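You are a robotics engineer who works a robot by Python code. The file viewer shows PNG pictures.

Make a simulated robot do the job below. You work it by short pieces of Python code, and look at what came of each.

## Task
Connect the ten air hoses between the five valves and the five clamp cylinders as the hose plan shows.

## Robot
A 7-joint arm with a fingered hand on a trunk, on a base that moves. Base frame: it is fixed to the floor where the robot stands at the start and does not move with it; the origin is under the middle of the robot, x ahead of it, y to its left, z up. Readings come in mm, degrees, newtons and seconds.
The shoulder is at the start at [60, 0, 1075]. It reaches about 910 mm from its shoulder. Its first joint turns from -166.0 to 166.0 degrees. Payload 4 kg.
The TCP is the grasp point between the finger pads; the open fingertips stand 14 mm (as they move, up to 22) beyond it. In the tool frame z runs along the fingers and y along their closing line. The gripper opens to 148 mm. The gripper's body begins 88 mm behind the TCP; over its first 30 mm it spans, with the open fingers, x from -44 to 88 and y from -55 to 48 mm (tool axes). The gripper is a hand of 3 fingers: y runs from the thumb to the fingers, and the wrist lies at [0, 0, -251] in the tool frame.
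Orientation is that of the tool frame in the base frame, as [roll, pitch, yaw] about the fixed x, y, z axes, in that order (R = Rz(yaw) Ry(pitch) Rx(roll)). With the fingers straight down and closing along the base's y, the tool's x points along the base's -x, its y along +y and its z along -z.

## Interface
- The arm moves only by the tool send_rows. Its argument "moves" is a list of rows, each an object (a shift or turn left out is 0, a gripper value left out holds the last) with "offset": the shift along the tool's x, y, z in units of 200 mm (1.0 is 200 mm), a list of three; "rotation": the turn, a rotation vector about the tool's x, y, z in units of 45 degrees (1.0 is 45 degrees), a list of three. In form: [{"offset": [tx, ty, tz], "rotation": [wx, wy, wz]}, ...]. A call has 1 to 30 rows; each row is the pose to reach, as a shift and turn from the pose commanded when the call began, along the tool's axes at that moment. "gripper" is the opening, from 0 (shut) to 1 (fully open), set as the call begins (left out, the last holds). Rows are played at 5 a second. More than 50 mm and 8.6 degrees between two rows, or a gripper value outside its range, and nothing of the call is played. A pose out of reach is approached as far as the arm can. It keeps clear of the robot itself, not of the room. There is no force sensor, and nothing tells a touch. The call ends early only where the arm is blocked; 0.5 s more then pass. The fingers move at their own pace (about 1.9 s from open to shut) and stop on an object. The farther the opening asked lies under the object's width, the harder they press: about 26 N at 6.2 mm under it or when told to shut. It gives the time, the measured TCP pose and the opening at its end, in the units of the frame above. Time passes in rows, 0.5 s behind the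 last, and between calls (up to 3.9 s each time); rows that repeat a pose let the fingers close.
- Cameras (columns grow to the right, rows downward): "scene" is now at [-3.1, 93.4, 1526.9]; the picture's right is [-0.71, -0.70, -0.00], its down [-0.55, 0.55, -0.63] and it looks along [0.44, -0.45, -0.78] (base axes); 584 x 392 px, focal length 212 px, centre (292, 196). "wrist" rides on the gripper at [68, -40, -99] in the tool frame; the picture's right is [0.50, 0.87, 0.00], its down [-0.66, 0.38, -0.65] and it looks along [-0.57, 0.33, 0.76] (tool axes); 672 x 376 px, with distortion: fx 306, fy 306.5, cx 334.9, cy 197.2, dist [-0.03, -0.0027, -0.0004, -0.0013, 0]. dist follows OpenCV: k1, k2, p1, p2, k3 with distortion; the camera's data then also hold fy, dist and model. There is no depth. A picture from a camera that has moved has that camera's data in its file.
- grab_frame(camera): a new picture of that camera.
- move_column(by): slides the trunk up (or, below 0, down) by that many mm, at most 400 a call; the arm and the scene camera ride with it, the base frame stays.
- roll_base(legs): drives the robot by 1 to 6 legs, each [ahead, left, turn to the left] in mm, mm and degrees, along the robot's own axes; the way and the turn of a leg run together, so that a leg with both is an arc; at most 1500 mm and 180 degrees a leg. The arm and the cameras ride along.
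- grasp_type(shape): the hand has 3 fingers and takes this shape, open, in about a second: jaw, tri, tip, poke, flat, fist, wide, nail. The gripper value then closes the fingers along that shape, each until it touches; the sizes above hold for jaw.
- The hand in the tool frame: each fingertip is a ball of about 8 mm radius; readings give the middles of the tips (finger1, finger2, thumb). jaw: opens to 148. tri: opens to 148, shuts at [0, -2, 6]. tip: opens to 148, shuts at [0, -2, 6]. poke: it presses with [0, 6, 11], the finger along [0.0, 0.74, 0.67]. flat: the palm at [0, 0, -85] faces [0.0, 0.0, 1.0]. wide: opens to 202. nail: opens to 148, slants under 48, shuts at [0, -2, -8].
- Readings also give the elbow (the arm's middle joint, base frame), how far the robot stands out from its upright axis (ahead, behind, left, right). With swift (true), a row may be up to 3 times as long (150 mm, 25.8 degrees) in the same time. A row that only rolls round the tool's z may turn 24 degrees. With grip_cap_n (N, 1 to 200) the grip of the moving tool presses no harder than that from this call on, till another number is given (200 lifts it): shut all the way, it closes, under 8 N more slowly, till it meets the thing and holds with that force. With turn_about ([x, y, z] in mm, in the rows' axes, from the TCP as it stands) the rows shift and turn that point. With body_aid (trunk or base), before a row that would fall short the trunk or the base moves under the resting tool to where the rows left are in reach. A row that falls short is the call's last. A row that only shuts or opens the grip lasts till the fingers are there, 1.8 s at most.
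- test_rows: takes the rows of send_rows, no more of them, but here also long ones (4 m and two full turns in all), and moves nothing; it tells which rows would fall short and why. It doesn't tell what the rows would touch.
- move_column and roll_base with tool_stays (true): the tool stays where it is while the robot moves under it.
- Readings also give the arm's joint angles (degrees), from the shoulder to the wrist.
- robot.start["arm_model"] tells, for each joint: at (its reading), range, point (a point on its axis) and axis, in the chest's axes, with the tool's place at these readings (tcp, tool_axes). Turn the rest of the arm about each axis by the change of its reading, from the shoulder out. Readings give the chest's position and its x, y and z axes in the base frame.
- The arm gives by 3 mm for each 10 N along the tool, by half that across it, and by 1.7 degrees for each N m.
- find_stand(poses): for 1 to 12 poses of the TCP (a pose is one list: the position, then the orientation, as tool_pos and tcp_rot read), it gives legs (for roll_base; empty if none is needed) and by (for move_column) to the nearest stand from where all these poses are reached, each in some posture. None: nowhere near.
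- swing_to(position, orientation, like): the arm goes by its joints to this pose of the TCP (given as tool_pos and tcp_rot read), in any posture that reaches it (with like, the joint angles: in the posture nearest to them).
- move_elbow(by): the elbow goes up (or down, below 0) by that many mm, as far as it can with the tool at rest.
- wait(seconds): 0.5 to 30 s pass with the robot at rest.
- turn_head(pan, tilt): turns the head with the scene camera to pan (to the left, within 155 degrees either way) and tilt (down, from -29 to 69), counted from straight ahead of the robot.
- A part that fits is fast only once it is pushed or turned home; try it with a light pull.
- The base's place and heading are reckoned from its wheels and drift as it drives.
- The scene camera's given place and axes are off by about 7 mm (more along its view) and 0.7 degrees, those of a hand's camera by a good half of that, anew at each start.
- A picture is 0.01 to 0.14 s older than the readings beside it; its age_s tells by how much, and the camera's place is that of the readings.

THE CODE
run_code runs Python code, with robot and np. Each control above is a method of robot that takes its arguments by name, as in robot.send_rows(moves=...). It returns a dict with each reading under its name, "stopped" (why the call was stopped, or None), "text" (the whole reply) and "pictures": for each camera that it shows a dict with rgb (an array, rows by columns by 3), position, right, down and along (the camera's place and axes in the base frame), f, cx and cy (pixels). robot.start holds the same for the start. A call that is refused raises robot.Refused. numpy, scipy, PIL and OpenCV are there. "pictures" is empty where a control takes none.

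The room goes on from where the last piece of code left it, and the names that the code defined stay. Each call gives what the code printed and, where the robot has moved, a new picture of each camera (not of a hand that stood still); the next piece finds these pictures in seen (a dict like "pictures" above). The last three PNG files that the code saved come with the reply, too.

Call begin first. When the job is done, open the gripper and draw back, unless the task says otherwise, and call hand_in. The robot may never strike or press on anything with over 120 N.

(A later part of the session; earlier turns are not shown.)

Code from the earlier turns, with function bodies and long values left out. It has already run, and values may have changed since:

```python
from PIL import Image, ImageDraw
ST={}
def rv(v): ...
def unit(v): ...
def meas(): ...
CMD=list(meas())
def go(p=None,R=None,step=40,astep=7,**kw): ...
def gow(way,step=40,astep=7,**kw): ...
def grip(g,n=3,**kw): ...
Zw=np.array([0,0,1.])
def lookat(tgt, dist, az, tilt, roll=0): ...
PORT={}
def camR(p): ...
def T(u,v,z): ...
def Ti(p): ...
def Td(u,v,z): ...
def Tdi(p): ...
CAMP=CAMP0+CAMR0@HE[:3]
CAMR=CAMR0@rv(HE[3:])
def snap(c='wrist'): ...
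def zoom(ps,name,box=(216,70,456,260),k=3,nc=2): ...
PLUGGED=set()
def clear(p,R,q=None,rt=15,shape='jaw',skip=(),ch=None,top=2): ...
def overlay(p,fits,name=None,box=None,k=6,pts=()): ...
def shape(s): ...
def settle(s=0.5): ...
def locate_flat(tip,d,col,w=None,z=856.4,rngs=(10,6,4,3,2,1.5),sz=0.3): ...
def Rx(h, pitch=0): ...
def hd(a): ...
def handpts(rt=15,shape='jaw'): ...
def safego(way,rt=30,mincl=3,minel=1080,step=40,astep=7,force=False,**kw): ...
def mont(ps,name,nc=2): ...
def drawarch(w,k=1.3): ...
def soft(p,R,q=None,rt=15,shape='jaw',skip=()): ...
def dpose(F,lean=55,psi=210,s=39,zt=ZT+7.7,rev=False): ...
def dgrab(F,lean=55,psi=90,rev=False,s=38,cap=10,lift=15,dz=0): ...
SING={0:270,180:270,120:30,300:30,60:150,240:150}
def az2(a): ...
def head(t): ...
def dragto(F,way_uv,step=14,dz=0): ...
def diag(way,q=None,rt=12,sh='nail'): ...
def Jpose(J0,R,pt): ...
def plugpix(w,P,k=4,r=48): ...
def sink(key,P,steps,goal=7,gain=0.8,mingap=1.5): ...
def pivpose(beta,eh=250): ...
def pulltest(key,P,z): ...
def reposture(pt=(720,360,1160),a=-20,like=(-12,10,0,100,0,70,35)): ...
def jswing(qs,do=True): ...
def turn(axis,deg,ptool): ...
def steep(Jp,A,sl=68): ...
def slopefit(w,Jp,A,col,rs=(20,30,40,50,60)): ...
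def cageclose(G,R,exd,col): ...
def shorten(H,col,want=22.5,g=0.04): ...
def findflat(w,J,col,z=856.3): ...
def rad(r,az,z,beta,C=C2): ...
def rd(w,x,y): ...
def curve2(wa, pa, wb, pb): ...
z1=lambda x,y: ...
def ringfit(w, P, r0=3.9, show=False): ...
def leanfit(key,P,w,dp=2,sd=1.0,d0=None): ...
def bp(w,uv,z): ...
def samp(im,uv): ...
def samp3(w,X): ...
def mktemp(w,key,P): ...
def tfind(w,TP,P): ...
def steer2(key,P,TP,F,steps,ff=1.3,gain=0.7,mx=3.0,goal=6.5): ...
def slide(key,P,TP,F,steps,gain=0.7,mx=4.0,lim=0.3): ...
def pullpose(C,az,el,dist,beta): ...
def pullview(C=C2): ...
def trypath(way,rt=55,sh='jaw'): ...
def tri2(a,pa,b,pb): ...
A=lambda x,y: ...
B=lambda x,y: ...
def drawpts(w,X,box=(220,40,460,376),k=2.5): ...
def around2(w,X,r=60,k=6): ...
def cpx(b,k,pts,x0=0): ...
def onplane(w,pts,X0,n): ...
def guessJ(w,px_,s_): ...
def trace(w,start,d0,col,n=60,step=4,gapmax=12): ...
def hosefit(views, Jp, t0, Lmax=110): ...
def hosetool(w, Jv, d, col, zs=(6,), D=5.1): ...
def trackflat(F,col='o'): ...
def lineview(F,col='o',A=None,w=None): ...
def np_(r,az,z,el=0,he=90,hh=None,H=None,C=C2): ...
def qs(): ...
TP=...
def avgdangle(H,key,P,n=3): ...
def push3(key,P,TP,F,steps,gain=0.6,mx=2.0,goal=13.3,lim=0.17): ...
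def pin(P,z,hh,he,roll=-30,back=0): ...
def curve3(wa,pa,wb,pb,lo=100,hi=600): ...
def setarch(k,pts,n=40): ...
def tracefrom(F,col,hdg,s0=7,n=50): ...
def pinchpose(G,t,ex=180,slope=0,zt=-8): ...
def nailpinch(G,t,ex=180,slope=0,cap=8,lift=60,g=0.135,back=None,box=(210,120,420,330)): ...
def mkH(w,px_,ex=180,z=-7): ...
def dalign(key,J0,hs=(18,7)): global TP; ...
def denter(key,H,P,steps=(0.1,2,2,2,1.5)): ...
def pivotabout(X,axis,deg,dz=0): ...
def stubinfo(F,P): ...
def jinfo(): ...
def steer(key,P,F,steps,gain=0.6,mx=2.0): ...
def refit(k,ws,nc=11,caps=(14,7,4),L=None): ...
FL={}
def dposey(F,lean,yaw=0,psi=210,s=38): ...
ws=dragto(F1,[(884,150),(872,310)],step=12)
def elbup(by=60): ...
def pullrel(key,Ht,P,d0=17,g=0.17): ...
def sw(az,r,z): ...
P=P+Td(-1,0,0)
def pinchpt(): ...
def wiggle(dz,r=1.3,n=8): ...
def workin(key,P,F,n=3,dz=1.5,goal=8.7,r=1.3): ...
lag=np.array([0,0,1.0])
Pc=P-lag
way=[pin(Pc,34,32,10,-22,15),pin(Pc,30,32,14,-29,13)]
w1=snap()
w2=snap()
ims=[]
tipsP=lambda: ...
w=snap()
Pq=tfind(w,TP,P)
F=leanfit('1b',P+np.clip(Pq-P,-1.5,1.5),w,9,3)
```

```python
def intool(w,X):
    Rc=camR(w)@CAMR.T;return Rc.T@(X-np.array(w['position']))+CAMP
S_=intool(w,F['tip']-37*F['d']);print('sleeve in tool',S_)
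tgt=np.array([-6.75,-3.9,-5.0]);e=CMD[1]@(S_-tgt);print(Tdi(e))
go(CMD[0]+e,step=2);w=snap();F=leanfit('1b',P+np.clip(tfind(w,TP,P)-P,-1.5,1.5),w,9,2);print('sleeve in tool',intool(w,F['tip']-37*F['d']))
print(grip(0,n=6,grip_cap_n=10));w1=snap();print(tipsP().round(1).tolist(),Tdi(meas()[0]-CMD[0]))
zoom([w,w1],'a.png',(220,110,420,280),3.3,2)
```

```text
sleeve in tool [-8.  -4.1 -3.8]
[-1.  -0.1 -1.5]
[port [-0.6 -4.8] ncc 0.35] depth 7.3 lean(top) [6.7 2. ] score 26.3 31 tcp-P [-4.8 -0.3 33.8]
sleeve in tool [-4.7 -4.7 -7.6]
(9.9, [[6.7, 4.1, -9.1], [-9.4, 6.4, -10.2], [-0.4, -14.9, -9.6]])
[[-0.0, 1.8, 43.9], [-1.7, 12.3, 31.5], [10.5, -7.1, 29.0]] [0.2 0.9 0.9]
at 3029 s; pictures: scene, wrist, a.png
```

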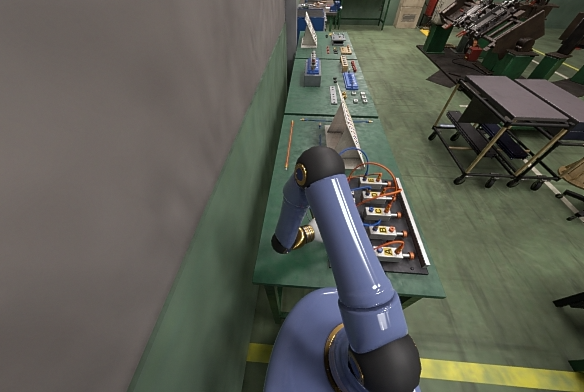

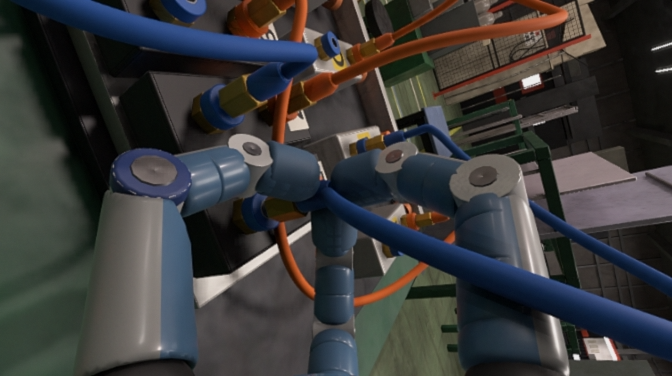

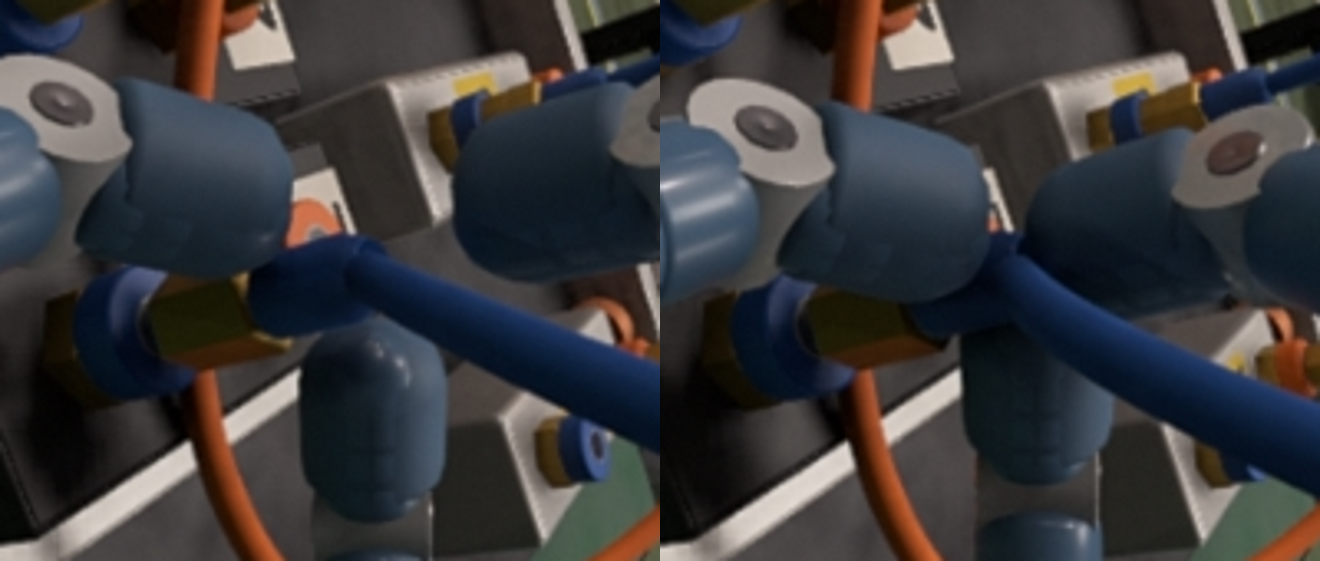

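```python
print(grip(0,n=2,grip_cap_n=16));ims=[]
for i in range(5):
    go(CMD[0]-[0,0,2.2],step=1.5);w=snap();lg=Tdi(meas()[0]-CMD[0]);print('z',tipsP()[:,2].round(1),'lag',lg,ST['finger_gap']);ims.append(plugpix(w,P+[0,0,0],4,45))
    if lg[2]>7 or ST['finger_gap']<5: break
mont(ims,'a.png',5)
```

```text
(8.2, [[6.2, 4.5, -8.5], [-8.3, 5.2, -10.2], [-0.3, -13.7, -8.5]])
z [42.1 30.6 28. ] lag [1.  0.6 1.7] 7.6
z [41.6 30.4 27.8] lag [1.  0.2 3.7] 7.5
z [38.  27.5 24.2] lag [0.8 0.8 2.3] 7.3
z [37.4 26.9 23.6] lag [ 0.2 -0.4  3.9] 7.3
z [38.2 27.3 24.6] lag [-0.4 -0.4  5.8] 7.3
at 3034 s; pictures: scene, wrist, a.png
```

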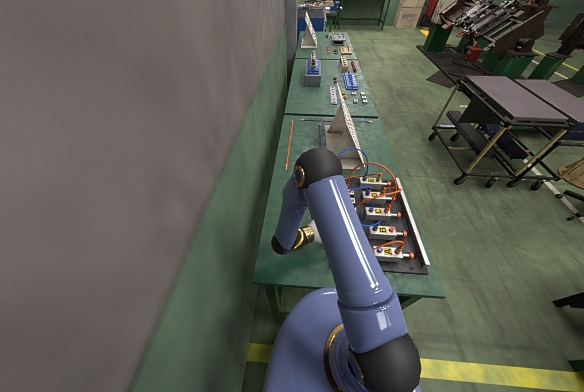

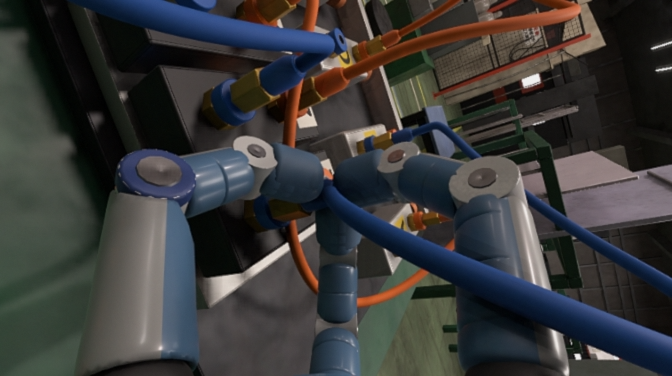

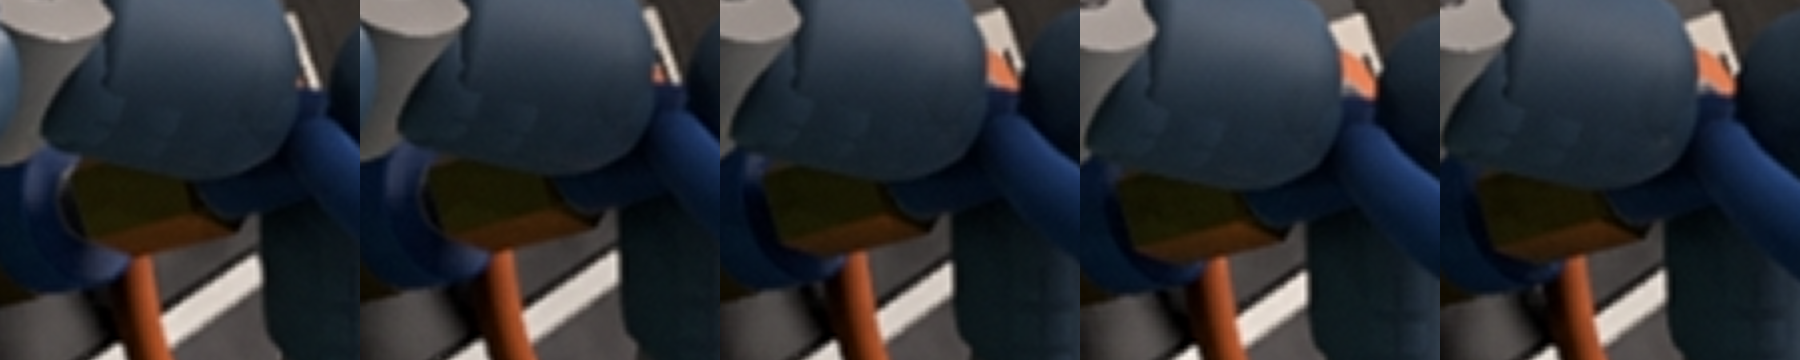

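```python
ims=[]
for dz in (5,3.5,-3):
    go(CMD[0]+[0,0,dz],step=1.5);w=snap();print('z',tipsP()[:,2].round(1),'lag',Tdi(meas()[0]-CMD[0]),ST['finger_gap']);ims.append(plugpix(w,P+[0,0,0],4,45))
grip(0.2,n=4);w=snap();F=leanfit('1b',P,w,13,3);ims.append(plugpix(w,P+[0,0,0],4,45));mont(ims,'b.png',4);PLUGGED.add('1b')
ims=[]
for bk,z_,roll in ((18,32,-24),(36,33,-15),(56,34,-5)):
    go(*pin(Pc,z_,34,12,roll,bk),step=5,astep=3);ims.append(snap());print(Tdi(meas()[0]-CMD[0]),clear(*meas(),np.array(ST['joint angles']),27,'nail'))
mont(ims,'a.png',2)
```

```text
z [37.4 26.3 25. ] lag [0.6 0.6 1.1] 6.9
z [39.9 29.6 27.1] lag [0.3 0.7 0.9] 6.9
z [39.6 31.4 27.4] lag [0.6 0.3 3.6] 6.0
depth 14.2 lean(top) [-2.4  0.2] score 33.8 38 tcp-P [-5.4 -2.3 26.8]
[2.1 0.7 1.2] [(12.1, '1b', 24), (24.8, 'valves', 15)]
[1.8 0.6 2.3] [(25.8, '1b', 12), (28.3, 'valves', 15)]
[ 1.  -0.9  0.9] [(32.1, 'valves', 15), (41.6, '1b', 12)]
at 3043 s; pictures: scene, wrist, b.png, a.png
```

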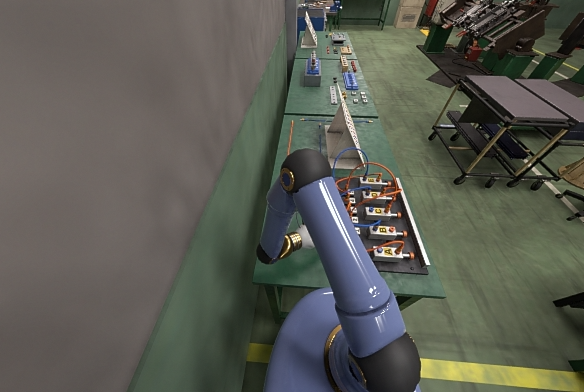

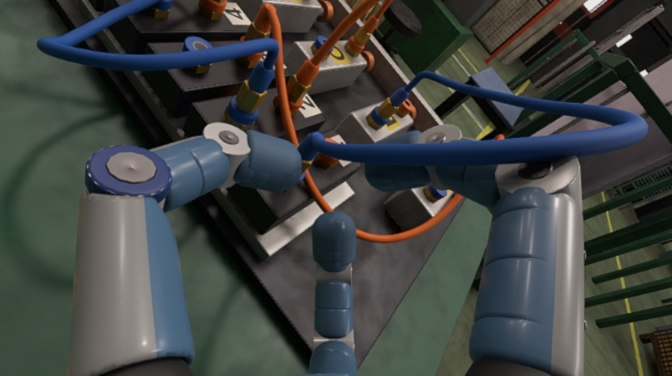

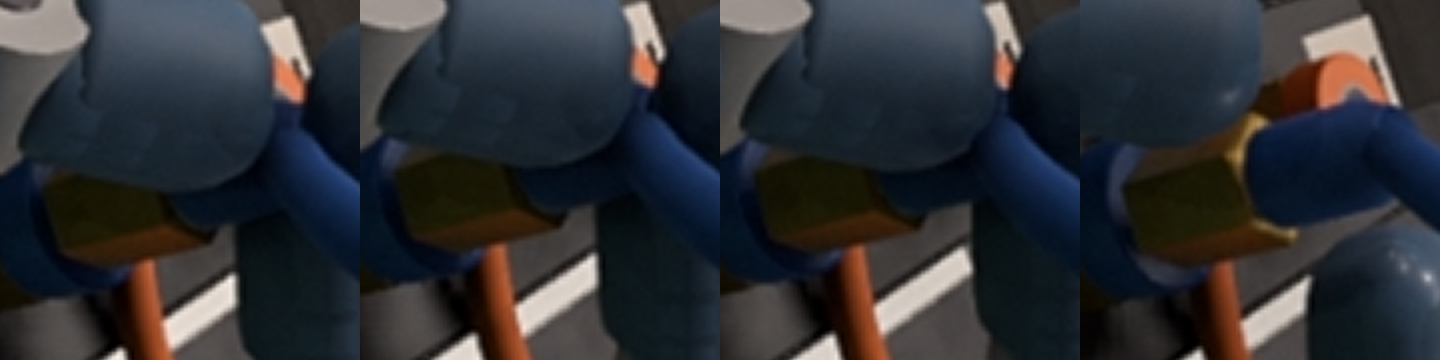

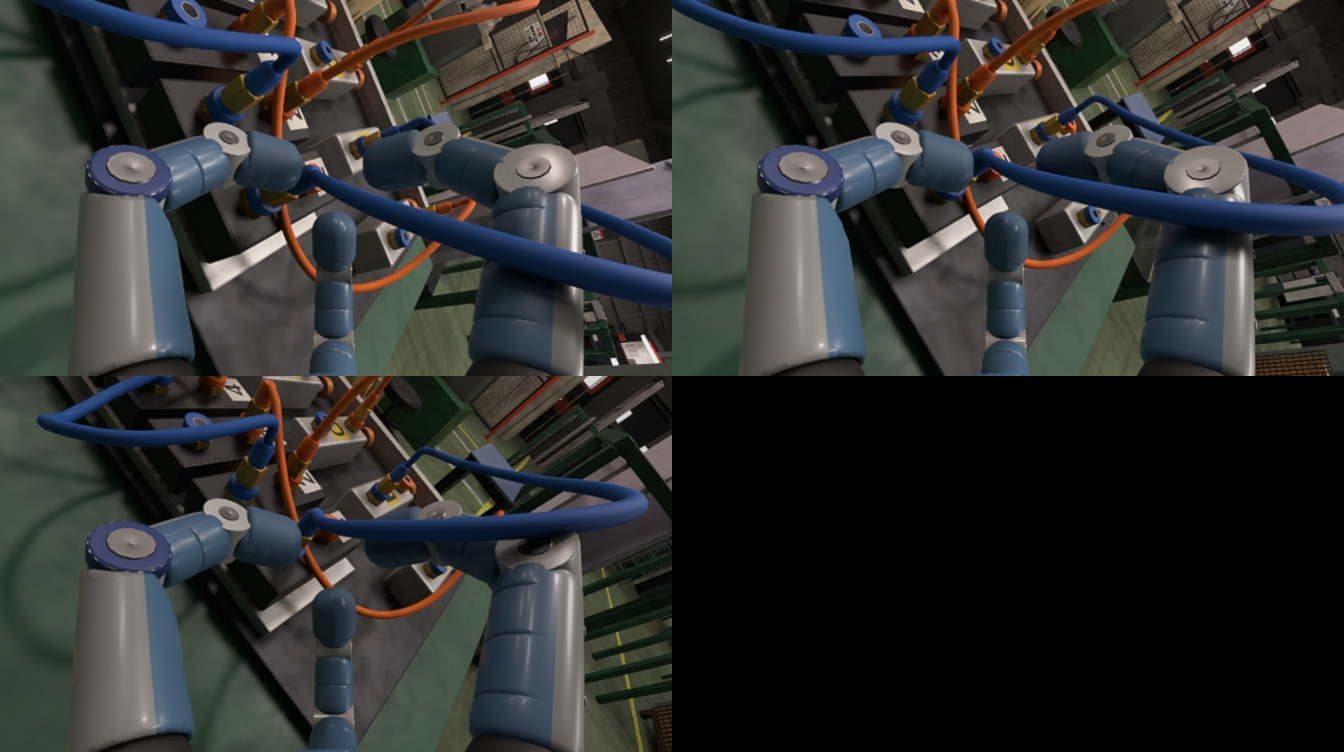

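```python
ims=[]
for bk,z_,roll,hh in ((75,34,0,38),(100,36,0,40)):
    p,R=pin(Pc,z_,hh,14,roll,bk);p=p+Td(0,-8,0);print(clear(p,R,None,27,'nail'));go(p,R,step=6,astep=3);ims.append(snap());print(clear(*meas(),np.array(ST['joint angles']),27,'nail'))
mont(ims,'a.png',2);qs()
```

```text
[(42.8, 'valves', 15), (53.6, '1b', 12)]
[(44.3, 'valves', 15), (54.4, '1b', 12)]
[(56.6, 'wall', 39), (66.5, 'valves', 15)]
[(57.1, 'wall', 39), (67.1, 'valves', 15)]
[-31, 50, 22, 131, -85, 93, -90] gap 30.4
at 3045 s; pictures: scene, wrist, a.png
```

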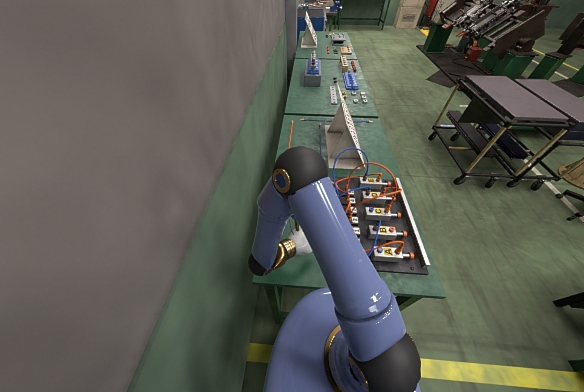

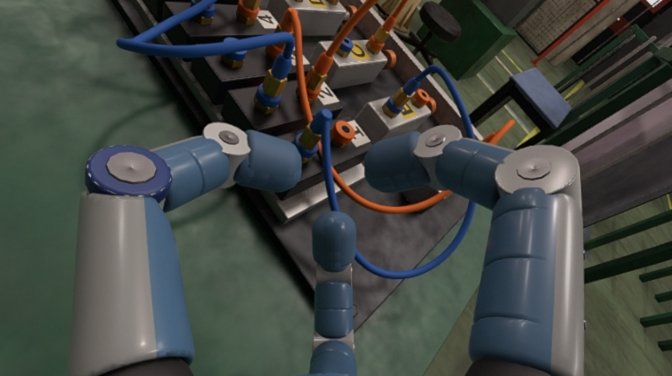

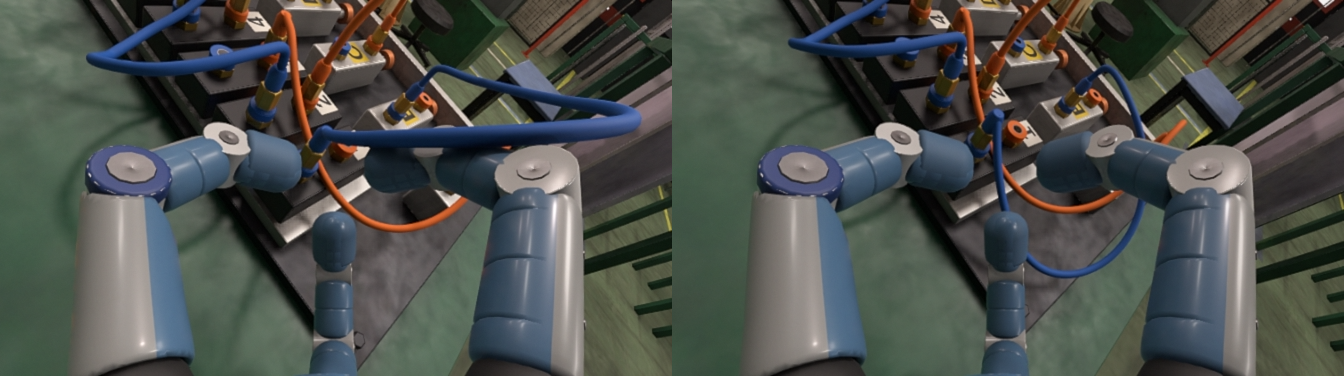

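```python
vs=[ims[1]]
go(CMD[0]+Td(5,0,40),step=10);grip(1.0,n=4)
for tg,ds,az,tl in (((570,420,930),280,200,25),((560,420,930),280,170,0)):
    p,R=lookat(T(*tg),ds,az,tl);safego([(p,R)],82,step=30);settle();vs.append(snap())
vs.append(snap('scene'))
setarch('Bb1b',[(481,335,944),(483,342,968),(495,400,965),(520,470,935),(580,505,905),(635,470,900),(645,405,920),(620,345,944)])
refit('Bb1b',vs[:3],nc=12)
mont([drawarch(v,1) for v in vs],'a.png',2)
```

```text
err 0 marg 13(q4) q [-21, 24, 25, 134, -63, 85, -78] clear (52.8, 'wall', 39) at 0/9 soft - elb 1390
err 0 marg 14(q4) q [0, 15, 17, 121, -42, 73, -100] clear (85.6, '1b', 12) at 6/8 soft - elb 1456
Bb1b len 444
Bb1b cost 58 [[486, 346, 969], [500, 383, 969], [512, 421, 957], [532, 453, 938], [557, 470, 912], [585, 467, 882], [615, 443, 878], [627, 408, 894], [627, 375, 918], [620, 345, 944]]
at 3055 s; pictures: scene, wrist, a.png
```

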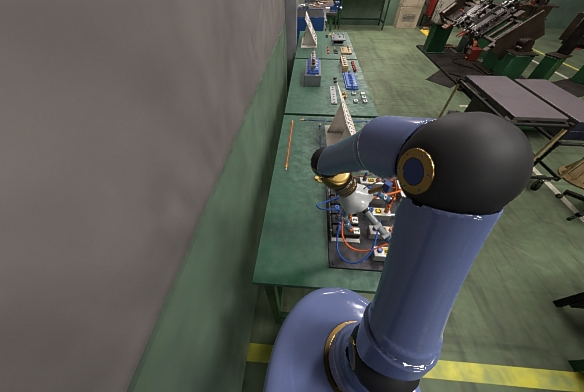

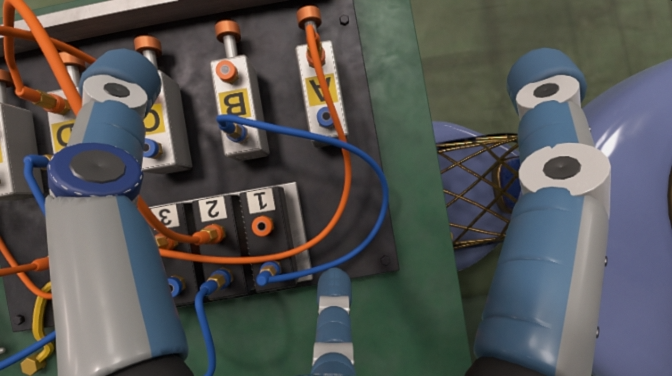

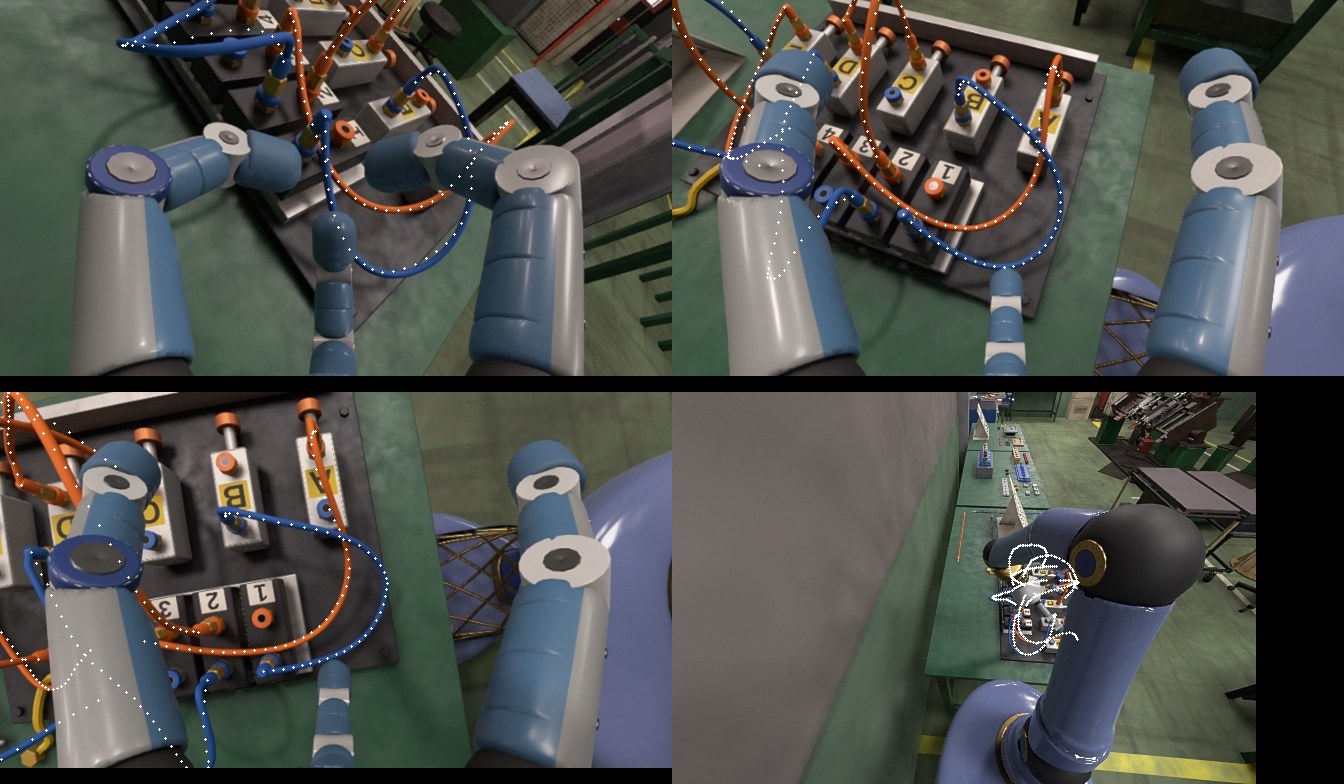

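```python
print(SING);HP=handpts(11,'nail');HPf=HP[:36]
def vis(Xt):
    o=[]
    for X in Xt:
        d=X-CAMP;L_=np.linalg.norm(d);d=d/L_;t_=np.clip((HPd[:,:3]-CAMP)@d,0,L_);o.append((np.linalg.norm(HPd[:,:3]-CAMP-t_[:,None]*d,axis=1)-HPd[:,3]).min())
    return np.array(o)
HPd=np.vstack([HPf,(HPf[:-1]+HPf[1:])[[i for i in range(35) if i%12!=11]]/2])
def cbpose(ex,hx,el,roll,z=914.6+43.5,s=20,key='Cb'):
    # stub leaves the pivot toward heading hx, elevation el; roll tilts the hand sideways about the stub
    e=az2(ex);dw=-(np.cos(np.radians(el))*hd(hx)+np.sin(np.radians(el))*Zw);zw=unit(-Zw-dw*(-Zw@dw));zw=rv(dw*roll)@zw;ez=np.array([0,0,1.])
    R=np.stack([dw,zw,np.cross(dw,zw)],1)@np.stack([e,ez,np.cross(e,ez)],1).T;Jt=s*e+4.5*az2(SING[ex])+[0,0,-7]
    Pk=Ti(PORT[key]);return T(Pk[0]-2,Pk[1],z)-R@Jt,R,Jt
res=[]
for ex in (0,60,120,180,240,300):
  for hx in range(-60,21,10):
    for el in range(-30,91,10):
      for roll in range(-80,81,10):
        p,R,Jt=cbpose(ex,hx,el,roll);g=-R[2]
        if R[2,2]>-0.2: continue
        ax=Jt+np.arange(4,44,5)[:,None]*g;cl=(np.linalg.norm(ax[:,None]-HPd[None,:,:3],axis=2)-HPd[:,3]).min(1)-np.where(np.arange(4,44,5)<13,5,7)
        if cl.min()<-0.5: continue
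        v=vis(Jt+np.array([20,26,32,38,44])[:,None]*g)
        if (v>2).sum()<2: continue
        ang=np.degrees(np.arccos(unit(Jt+44*g-CAMP)@g))
        if ang<22: continue
        sf=min(soft(p+[0,0,dz],R,None,12,'nail')[0][0] for dz in (-8,15))
        if sf<0: continue
        hc=clear(p-[0,0,8],R,None,12,'nail',skip=('Cb',),top=1)[0][0]
        if hc<5: continue
        res.append((ex,hx,el,roll,int((v>2).sum()),round(ang),sf,hc,round(head(-R[:,2])),round(np.degrees(np.arcsin(-R[2,2])))))
print(len(res))
for ex in (0,60,120,180,240,300):
    r_=sorted([r for r in res if r[0]==ex],key=lambda r:-(r[4]*6+min(r[6],20)+min(r[5],40)*0.3))
    for r in r_[:7]: print(r)
```

```text
{0: 270, 180: 270, 120: 30, 300: 30, 60: 150, 240: 150}
116
(0, 20, 60, 60, 5, 71, 8, 21.7, 137, 14)
(0, 10, 50, 60, 5, 64, 6, 18.0, 124, 19)
(0, 20, 50, 60, 5, 64, 5, 21.4, 134, 19)
(0, 0, 70, 50, 5, 76, 4, 15.6, 128, 13)
(0, 10, 60, 50, 5, 68, 4, 25.5, 136, 19)
(0, 10, 60, 60, 5, 71, 4, 18.5, 127, 14)
(0, 10, 70, 50, 5, 76, 4, 20.7, 138, 13)
(60, 0, 30, -50, 3, 68, 8, 10.9, -113, 34)
(60, 0, 50, -60, 2, 72, 12, 6.6, -114, 19)
(60, 10, 40, -50, 2, 67, 12, 6.0, -108, 29)
(60, -10, 20, -50, 3, 70, 5, 7.1, -116, 37)
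(60, -10, 30, -50, 3, 68, 5, 8.4, -123, 34)
(60, 10, 30, -50, 3, 68, 3, 8.5, -103, 34)
(60, -20, 20, -50, 3, 70, 2, 18.6, -126, 37)
(120, 0, 70, 50, 5, 25, 4, 15.6, 128, 13)
(120, 10, 60, 60, 5, 23, 3, 18.5, 127, 14)
(120, 10, 70, 50, 5, 25, 2, 22.9, 138, 13)
(120, 20, 60, 60, 5, 23, 2, 21.7, 137, 14)
(120, -10, 70, 40, 5, 23, 1, 14.6, 128, 15)
(120, 20, 70, 50, 5, 25, 0, 24.0, 148, 13)
(120, 0, 70, 40, 5, 23, 0, 24.5, 138, 15)
(180, 0, -30, -10, 3, 56, 13, 7.3, -19, 59)
(180, -10, -30, 0, 3, 58, 10, 9.4, -10, 60)
(180, -40, -20, 20, 2, 56, 14, 28.1, 7, 62)
(180, -20, -30, 10, 3, 60, 8, 13.0, -1, 59)
(180, -40, -30, 20, 3, 63, 7, 7.4, -4, 54)
(180, -40, -30, 30, 3, 67, 7, 9.1, 9, 49)
(180, -30, -30, 20, 3, 63, 7, 17.9, 6, 54)
(240, -50, -30, 20, 4, 55, 13, 7.4, -14, 54)
(240, -60, -10, 20, 4, 49, 11, 13.0, 4, 68)
(240, -60, -20, 30, 4, 59, 10, 6.9, -1, 54)
(240, -50, -20, 20, 4, 52, 9, 10.9, -3, 62)
(240, -60, -20, 20, 4, 52, 8, 8.5, -13, 62)
(240, -50, -10, 20, 4, 49, 6, 15.3, 14, 68)
(240, -60, -10, 30, 4, 57, 5, 9.2, 13, 59)
(300, -60, -20, 50, 5, 48, 0, 6.5, 14, 37)
(300, -60, -10, 40, 5, 44, 0, 13.0, 18, 49)
(300, 0, 20, -50, 5, 39, 0, 19.2, -106, 37)
at 3055 s; pictures: none, as the robot has not moved
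```

```python
out=[]
for ex in (180,240):
  for hx in (-50,-42,-35,-25,-15):
    for el in (-25,-18,-10,0):
      for roll in (0,8,15,22,30):
        p,R,Jt=cbpose(ex,hx,el,roll);g=-R[2]
        ax=Jt+np.arange(4,44,5)[:,None]*g;cl=((np.linalg.norm(ax[:,None]-HPd[None,:,:3],axis=2)-HPd[:,3]).min(1)-np.where(np.arange(4,44,5)<13,5,7)).min()
        v=vis(Jt+np.arange(14,44,2)[:,None]*g);sf=min(soft(p+[0,0,dz],R,None,12,'nail')[0] for dz in (-8,15))
        hc=clear(p-[0,0,8],R,None,12,'nail',skip=('Cb',),top=1)[0]
        if sf[0]>=2 and cl>0.5 and (v>0).sum()>=8: out.append((ex,hx,el,roll,'vis mm',2*int((v>0).sum()),'gap %.1f'%cl,sf,hc[:2],'hand',round(head(-R[:,2])),round(np.degrees(np.arcsin(-R[2,2])))))
for o in out: print(o)
```

```text
(240, -50, -18, 15, 'vis mm', 20, 'gap 0.7', (11, 'Co5o', 36), (11.1, '4o'), 'hand', -9, 67)
(240, -50, -10, 8, 'vis mm', 18, 'gap 1.3', (2, 'Co5o', 36), (19.5, '4o'), 'hand', -11, 77)
(240, -50, -10, 15, 'vis mm', 20, 'gap 0.9', (7, 'Do2o', 40), (16.8, '4o'), 'hand', 7, 72)
(240, -50, -10, 22, 'vis mm', 22, 'gap 0.5', (4, 'Do2o', 36), (14.8, '4o'), 'hand', 17, 66)
(240, -50, 0, 8, 'vis mm', 16, 'gap 1.7', (4, 'Do2o', 40), (30.4, '4o'), 'hand', 40, 82)
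(240, -42, -25, 8, 'vis mm', 18, 'gap 0.8', (3, 'Co5o', 36), (9.0, '3o'), 'hand', -24, 64)
(240, -42, -18, 8, 'vis mm', 18, 'gap 1.1', (5, 'Co5o', 36), (11.8, '3o'), 'hand', -18, 70)
(240, -42, -18, 15, 'vis mm', 20, 'gap 0.7', (4, 'Do2o', 40), (6.9, '3o'), 'hand', -1, 67)
(240, -42, -10, 8, 'vis mm', 18, 'gap 1.3', (4, 'Do2o', 40), (17.9, '3o'), 'hand', -3, 77)
(240, -42, -10, 15, 'vis mm', 20, 'gap 0.9', (2, 'Do2o', 40), (12.4, '3o'), 'hand', 15, 72)
(240, -35, -25, 8, 'vis mm', 18, 'gap 0.8', (6, 'Do2o', 40), (1.2, '3o'), 'hand', -17, 64)
(240, -35, -18, 8, 'vis mm', 18, 'gap 1.1', (3, 'Do2o', 40), (5.5, '3o'), 'hand', -11, 70)
(240, -35, -18, 15, 'vis mm', 20, 'gap 0.7', (2, 'Do2o', 40), (0.8, '3o'), 'hand', 6, 67)
(240, -25, -10, 8, 'vis mm', 18, 'gap 1.3', (2, 'Do2o', 40), (11.8, '3o'), 'hand', 14, 77)
(240, -15, -25, 8, 'vis mm', 18, 'gap 0.8', (3, 'Do2o', 36), (3.3, '3o'), 'hand', 3, 64)
at 3055 s; pictures: none, as the robot has not moved
```

```python
shape('jaw');grip(0.15,n=4);print(head(CMD[1][:,0]))
F0=FL['B3'];p,R=dposey(F0,41,-15,psi=210)
way=[(T(700,330,1130),Rx(hd(110),0)),(T(770,260,1060),Rx(hd(30),0))]
safego(way,20,step=30,astep=8);elbup(40)
safego([(T(780,220,1020),Rx(hd(-40),0)),(T(790,200,1000),Rx(hd(-100),0))],20,step=30,astep=8);elbup(40)
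way=[(T(770,90,950),dposey(F0,28,-15,psi=210)[1]),(p+[0,0,32]+45*hd(70),R),(p+[0,0,22],R),(p,R)]
q=diag(way,rt=20,sh='jaw');print(clear(p,R,q,20,'jaw',top=4))
```

```text
132.51117589259718
err 0 marg 29(q4) q [-13, 32, 6, 85, -3, 64, -10] clear (128.7, '1b', 12) at 1/28 soft - elb 1423
[-13, 32, 6, 85, -4, 64, -10] gap 20.7
elbow [ 668.  552. 1424.]
err 0 marg 49(q6) q [-29, 49, -22, 69, 18, 66, 107] clear (85.0, 'wall', 40) at 13/28 soft - elb 1353
[-20, 47, -4, 69, 3, 64, 115] gap 20.7
elbow [ 706.  498. 1361.]
[770.  90. 950.] wr [ 792.  206. 1172.] [-23, 53, -9, 73, -13, 30, 100] err 0 (82.0, 'table', 12) [(79, 'Eb4b', 19), (106, 'Db2b', 19)]
[694.  -9. 897.] wr [ 725.  153. 1087.] [-17, 69, -14, 58, -16, 17, 100] err 0 (11.2, 'supply', 18) [(31, 'Eb4b', 37), (52, 'Eo4o', 19)]
[678. -51. 887.] wr [ 709.  111. 1077.] [-10, 80, -8, 34, -15, 28, 94] err 0 (18.2, 'table', 12) [(25, 'Eb4b', 38), (63, 'Eo4o', 19)]
[678. -51. 865.] wr [ 709.  111. 1055.] [-10, 84, -8, 31, -15, 28, 94] err 0 (-3.8, 'table', 12) [(19, 'Eb4b', 39), (56, 'Eo4o', 19)]
[(-3.8, 'table', 12), (10.4, 'board', 19), (15.2, 'supply2', 21), (15.5, 'supply', 21)]
at 3068 s; pictures: scene, wrist
```

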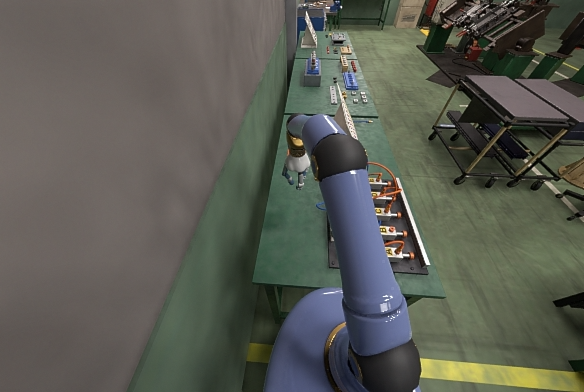

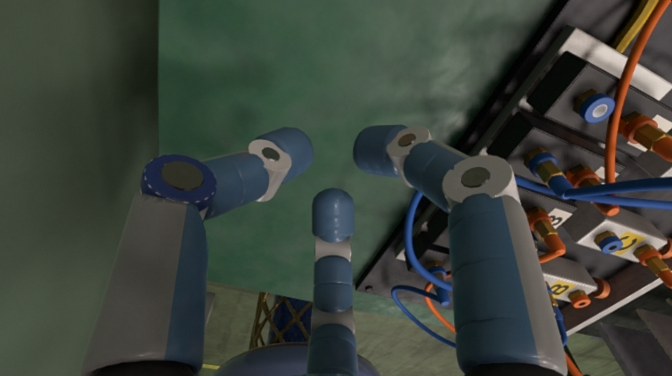

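```python
way=[way[0],(p+[0,0,36]+55*hd(68),R)]
safego(way,20,step=20);settle();w=snap()
F1=locate_flat(F0['tip'],F0['d'],'b',w=w,z=856.4,rngs=(10,8,5,3,2,1.5),sz=0.5);Image.fromarray(F1['img']).save('b.png');print(Tdi(meas()[0]-CMD[0]))
```

```text
err 0 marg 51(q2) q [-18, 67, -15, 62, -16, 15, 102] clear (14.6, 'supply', 17) at 13/14 soft (32, 'Eb4b', 36) elb 1256
plug [676.6 -13.2 855.3] [ -1.4 100.   -2.1] score 60.9 71
[0.8 1.5 0.6]
at 3072 s; pictures: scene, wrist, b.png
```

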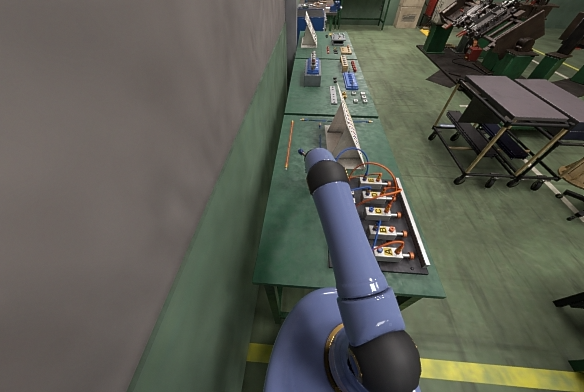

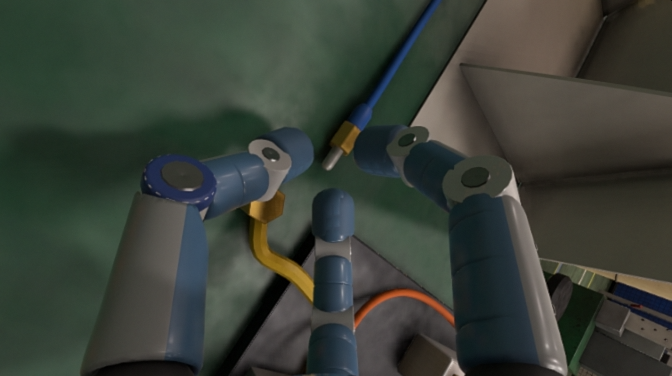

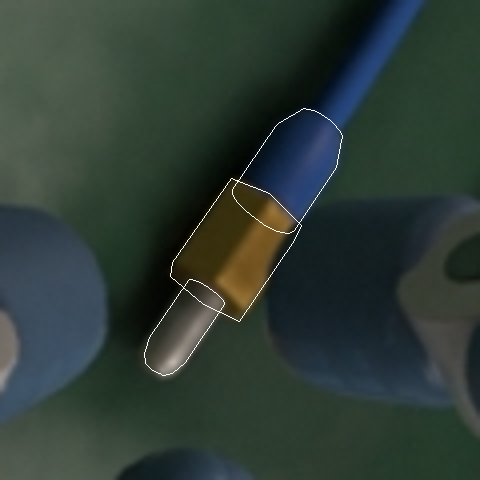

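```python
M=F1['tip']-37*F1['d'];d=rv([0,0,-13])@unit(F1['d']*[1,1,0]);Fy=dict(tip=M+37*d,d=d)
p,R=dpose(Fy,41,210,s=37,rev=True);safego([(p+[0,0,28],R)],20,step=12);w2=dgrab(Fy,41,210,rev=True,s=37,cap=9,lift=2,dz=2.8)
```

```text
err 0 marg 32(q4) q [-11, 80, -10, 34, -13, 29, 94] clear (14.6, 'supply', 18) at 0/3 soft (28, 'Eb4b', 38) elb 1179
lag [-0.   0.8  2.2] [[17.0, 9.3, 6.5], [-15.9, 9.7, 5.7], [0.6, -18.9, 6.2]]
(6.1, [[4.0, 2.5, 3.8], [-8.2, 5.9, 5.3], [0.4, -11.0, 4.5]])
lag [0.1 0.9 2.3]
1.0 [[4.3, 2.2, 5.8], [-7.1, 4.9, 6.3], [-0.5, -9.0, 6.0]]
at 3079 s; pictures: scene, wrist, a.png
```

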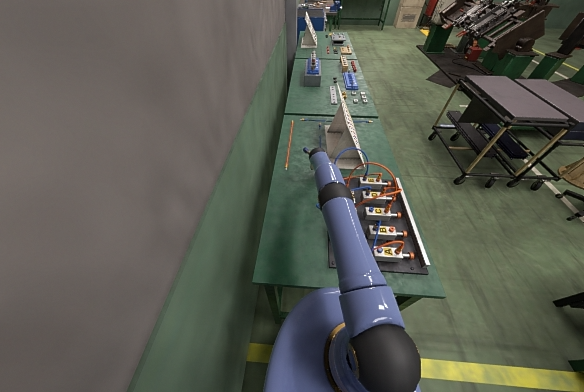

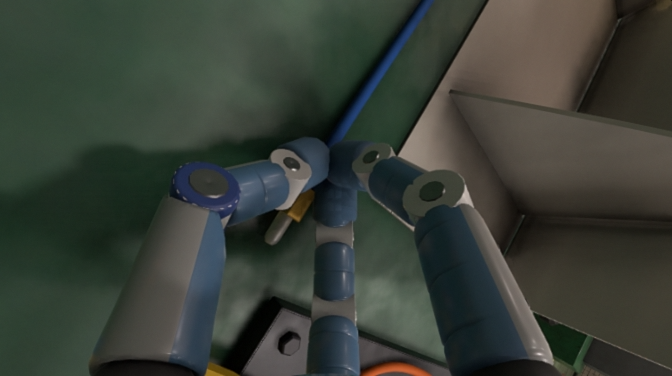

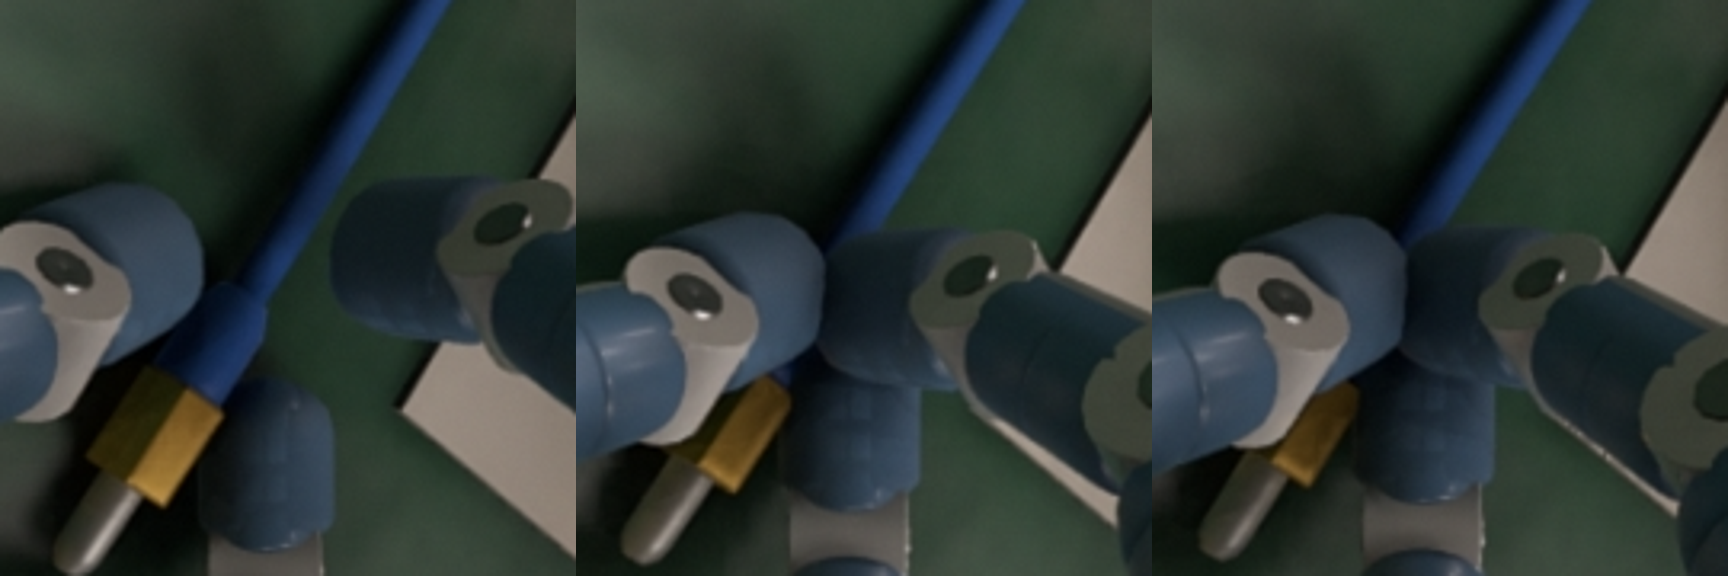

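```python
grip(0.135,n=4);go(p+[0,0,22]+30*hd(75),R,step=8);settle();w=snap()
F1=locate_flat(F1['tip'],F1['d'],'b',w=w,z=856.4,rngs=(8,5,3,2,1.5),sz=0.5);Image.fromarray(F1['img']).save('b.png')
if F1['score']>35:
    M=F1['tip']-35*F1['d'];d=rv([0,0,-10])@unit(F1['d']*[1,1,0]);Fy=dict(tip=M+35*d,d=d)
    w2=dgrab(Fy,41,210,rev=True,s=35,cap=9,lift=1.5,dz=-0.3)
```

```text
plug [678.9 -13.2 855.6] [  0.4 100.   -0.7] score 56.5 63
lag [2.1 0.6 4.5] [[16.3, 8.8, 6.3], [-15.5, 9.3, 5.6], [0.7, -17.1, 5.4]]
(8.0, [[3.7, 0.7, 3.5], [-7.1, 6.8, 5.7], [-0.4, -11.4, 4.1]])
lag [1.9 0.9 2.2]
7.1 [[3.7, 0.7, 3.5], [-7.1, 6.8, 5.7], [0.4, -10.6, 5.3]]
at 3089 s; pictures: scene, wrist, b.png, a.png
```

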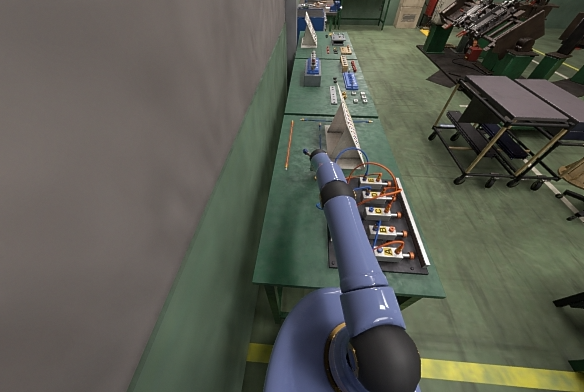

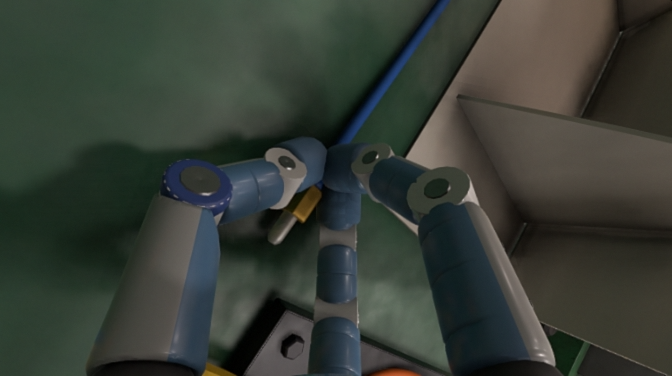

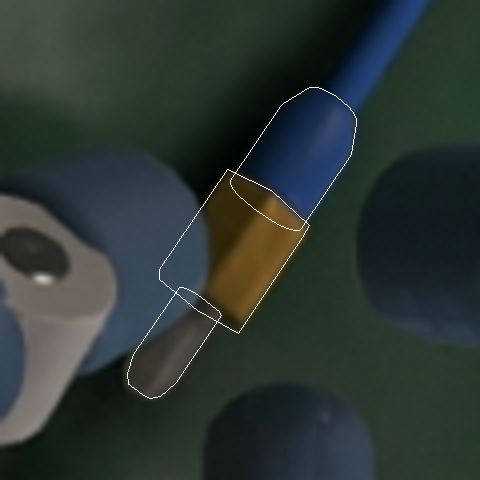

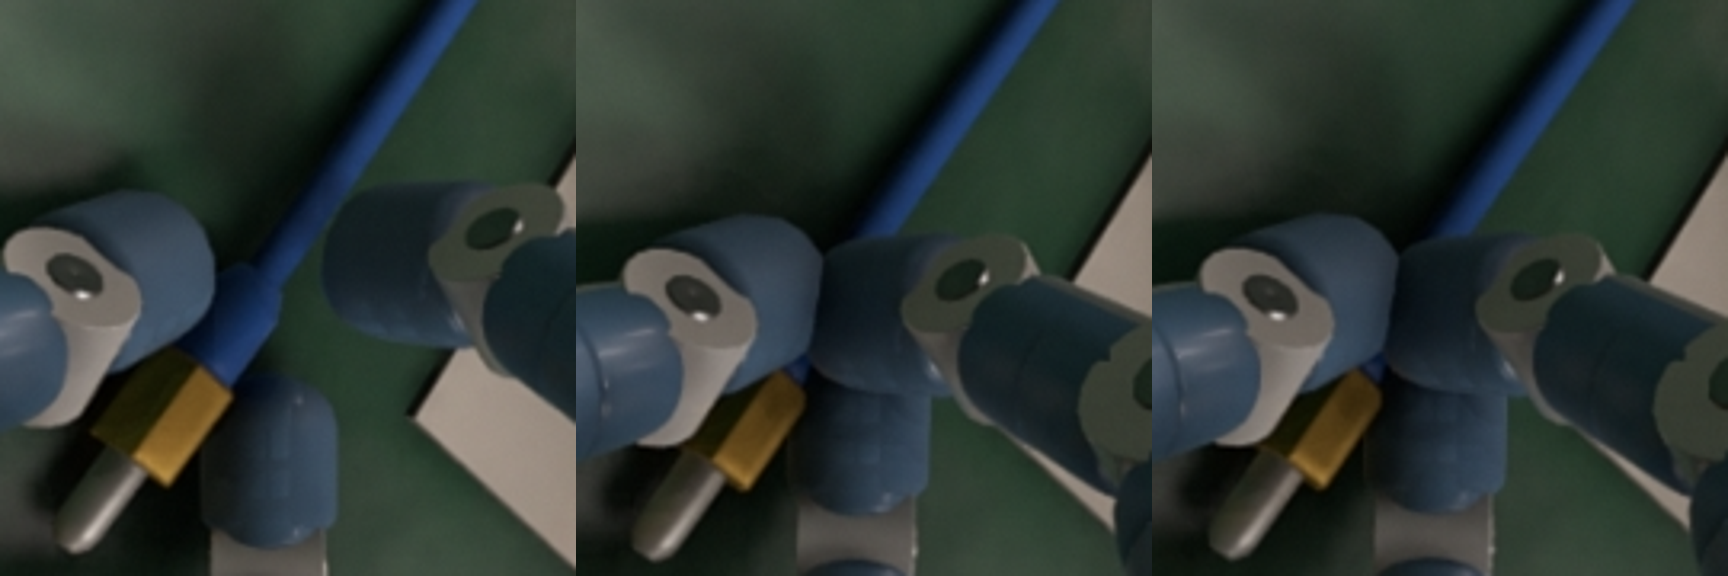

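```python
F1['tip'][2]=T(0,0,855.5)[2];ws=dragto(F1,[(700,-12),(738,0)],step=7,dz=-0.8);mont(ws,'a.png',2)
```

```text
err 0 marg 29(q4) q [-12, 84, -8, 31, -16, 28, 96] clear (-1.1, 'table', 12) at 0/1 soft (37, 'Eb4b', 39) elb 1158
Traceback (most recent call last):
  File "code521", line 1, in <module>
    F1['tip'][2]=T(0,0,855.5)[2];ws=dragto(F1,[(700,-12),(738,0)],step=7,dz=-0.8);mont(ws,'a.png',2)
                                    ~~~~~~^^^^^^^^^^^^^^^^^^^^^^^^^^^^^^^^^^^^^^^
  File "code227", line 4, in dragto
    safego([(T(u,v,Ti(F['tip'])[2]+dz)+off,R)],13,step=step,mincl=-1);ws.append(snap());print(ST['finger_gap'],ST['fingertips'])
    ~~~~~~^^^^^^^^^^^^^^^^^^^^^^^^^^^^^^^^^^^^^^^^^^^^^^^^^^^^^^^^^^^
  File "code80", line 12, in safego
    if not force and (e[0]>2 or e[2]<mincl or e[3]<minel): raise RuntimeError('unsafe path')
                                                           ^^^^^^^^^^^^^^^^^^^^^^^^^^^^^^^^^
RuntimeError: unsafe path
at 3089 s; pictures: none, as the robot has not moved
```

```python
ws=dragto(F1,[(700,-12),(738,0)],step=7,dz=0);mont(ws,'a.png',2)
```

```text
err 0 marg 29(q4) q [-12, 83, -8, 31, -16, 28, 96] clear (-0.3, 'table', 12) at 0/1 soft (37, 'Eb4b', 39) elb 1159
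6.0 [[3.7, 0.7, 3.5], [-7.1, 6.8, 5.7], [0.4, -10.6, 5.3]]
err 0 marg 32(q4) q [-17, 82, -11, 35, -17, 27, 102] clear (-0.3, 'table', 12) at 0/2 soft - elb 1165
4.5 [[3.4, 1.5, 4.1], [-7.3, 6.9, 6.1], [0.4, -10.6, 5.3]]
at 3091 s; pictures: scene, wrist, a.png
```

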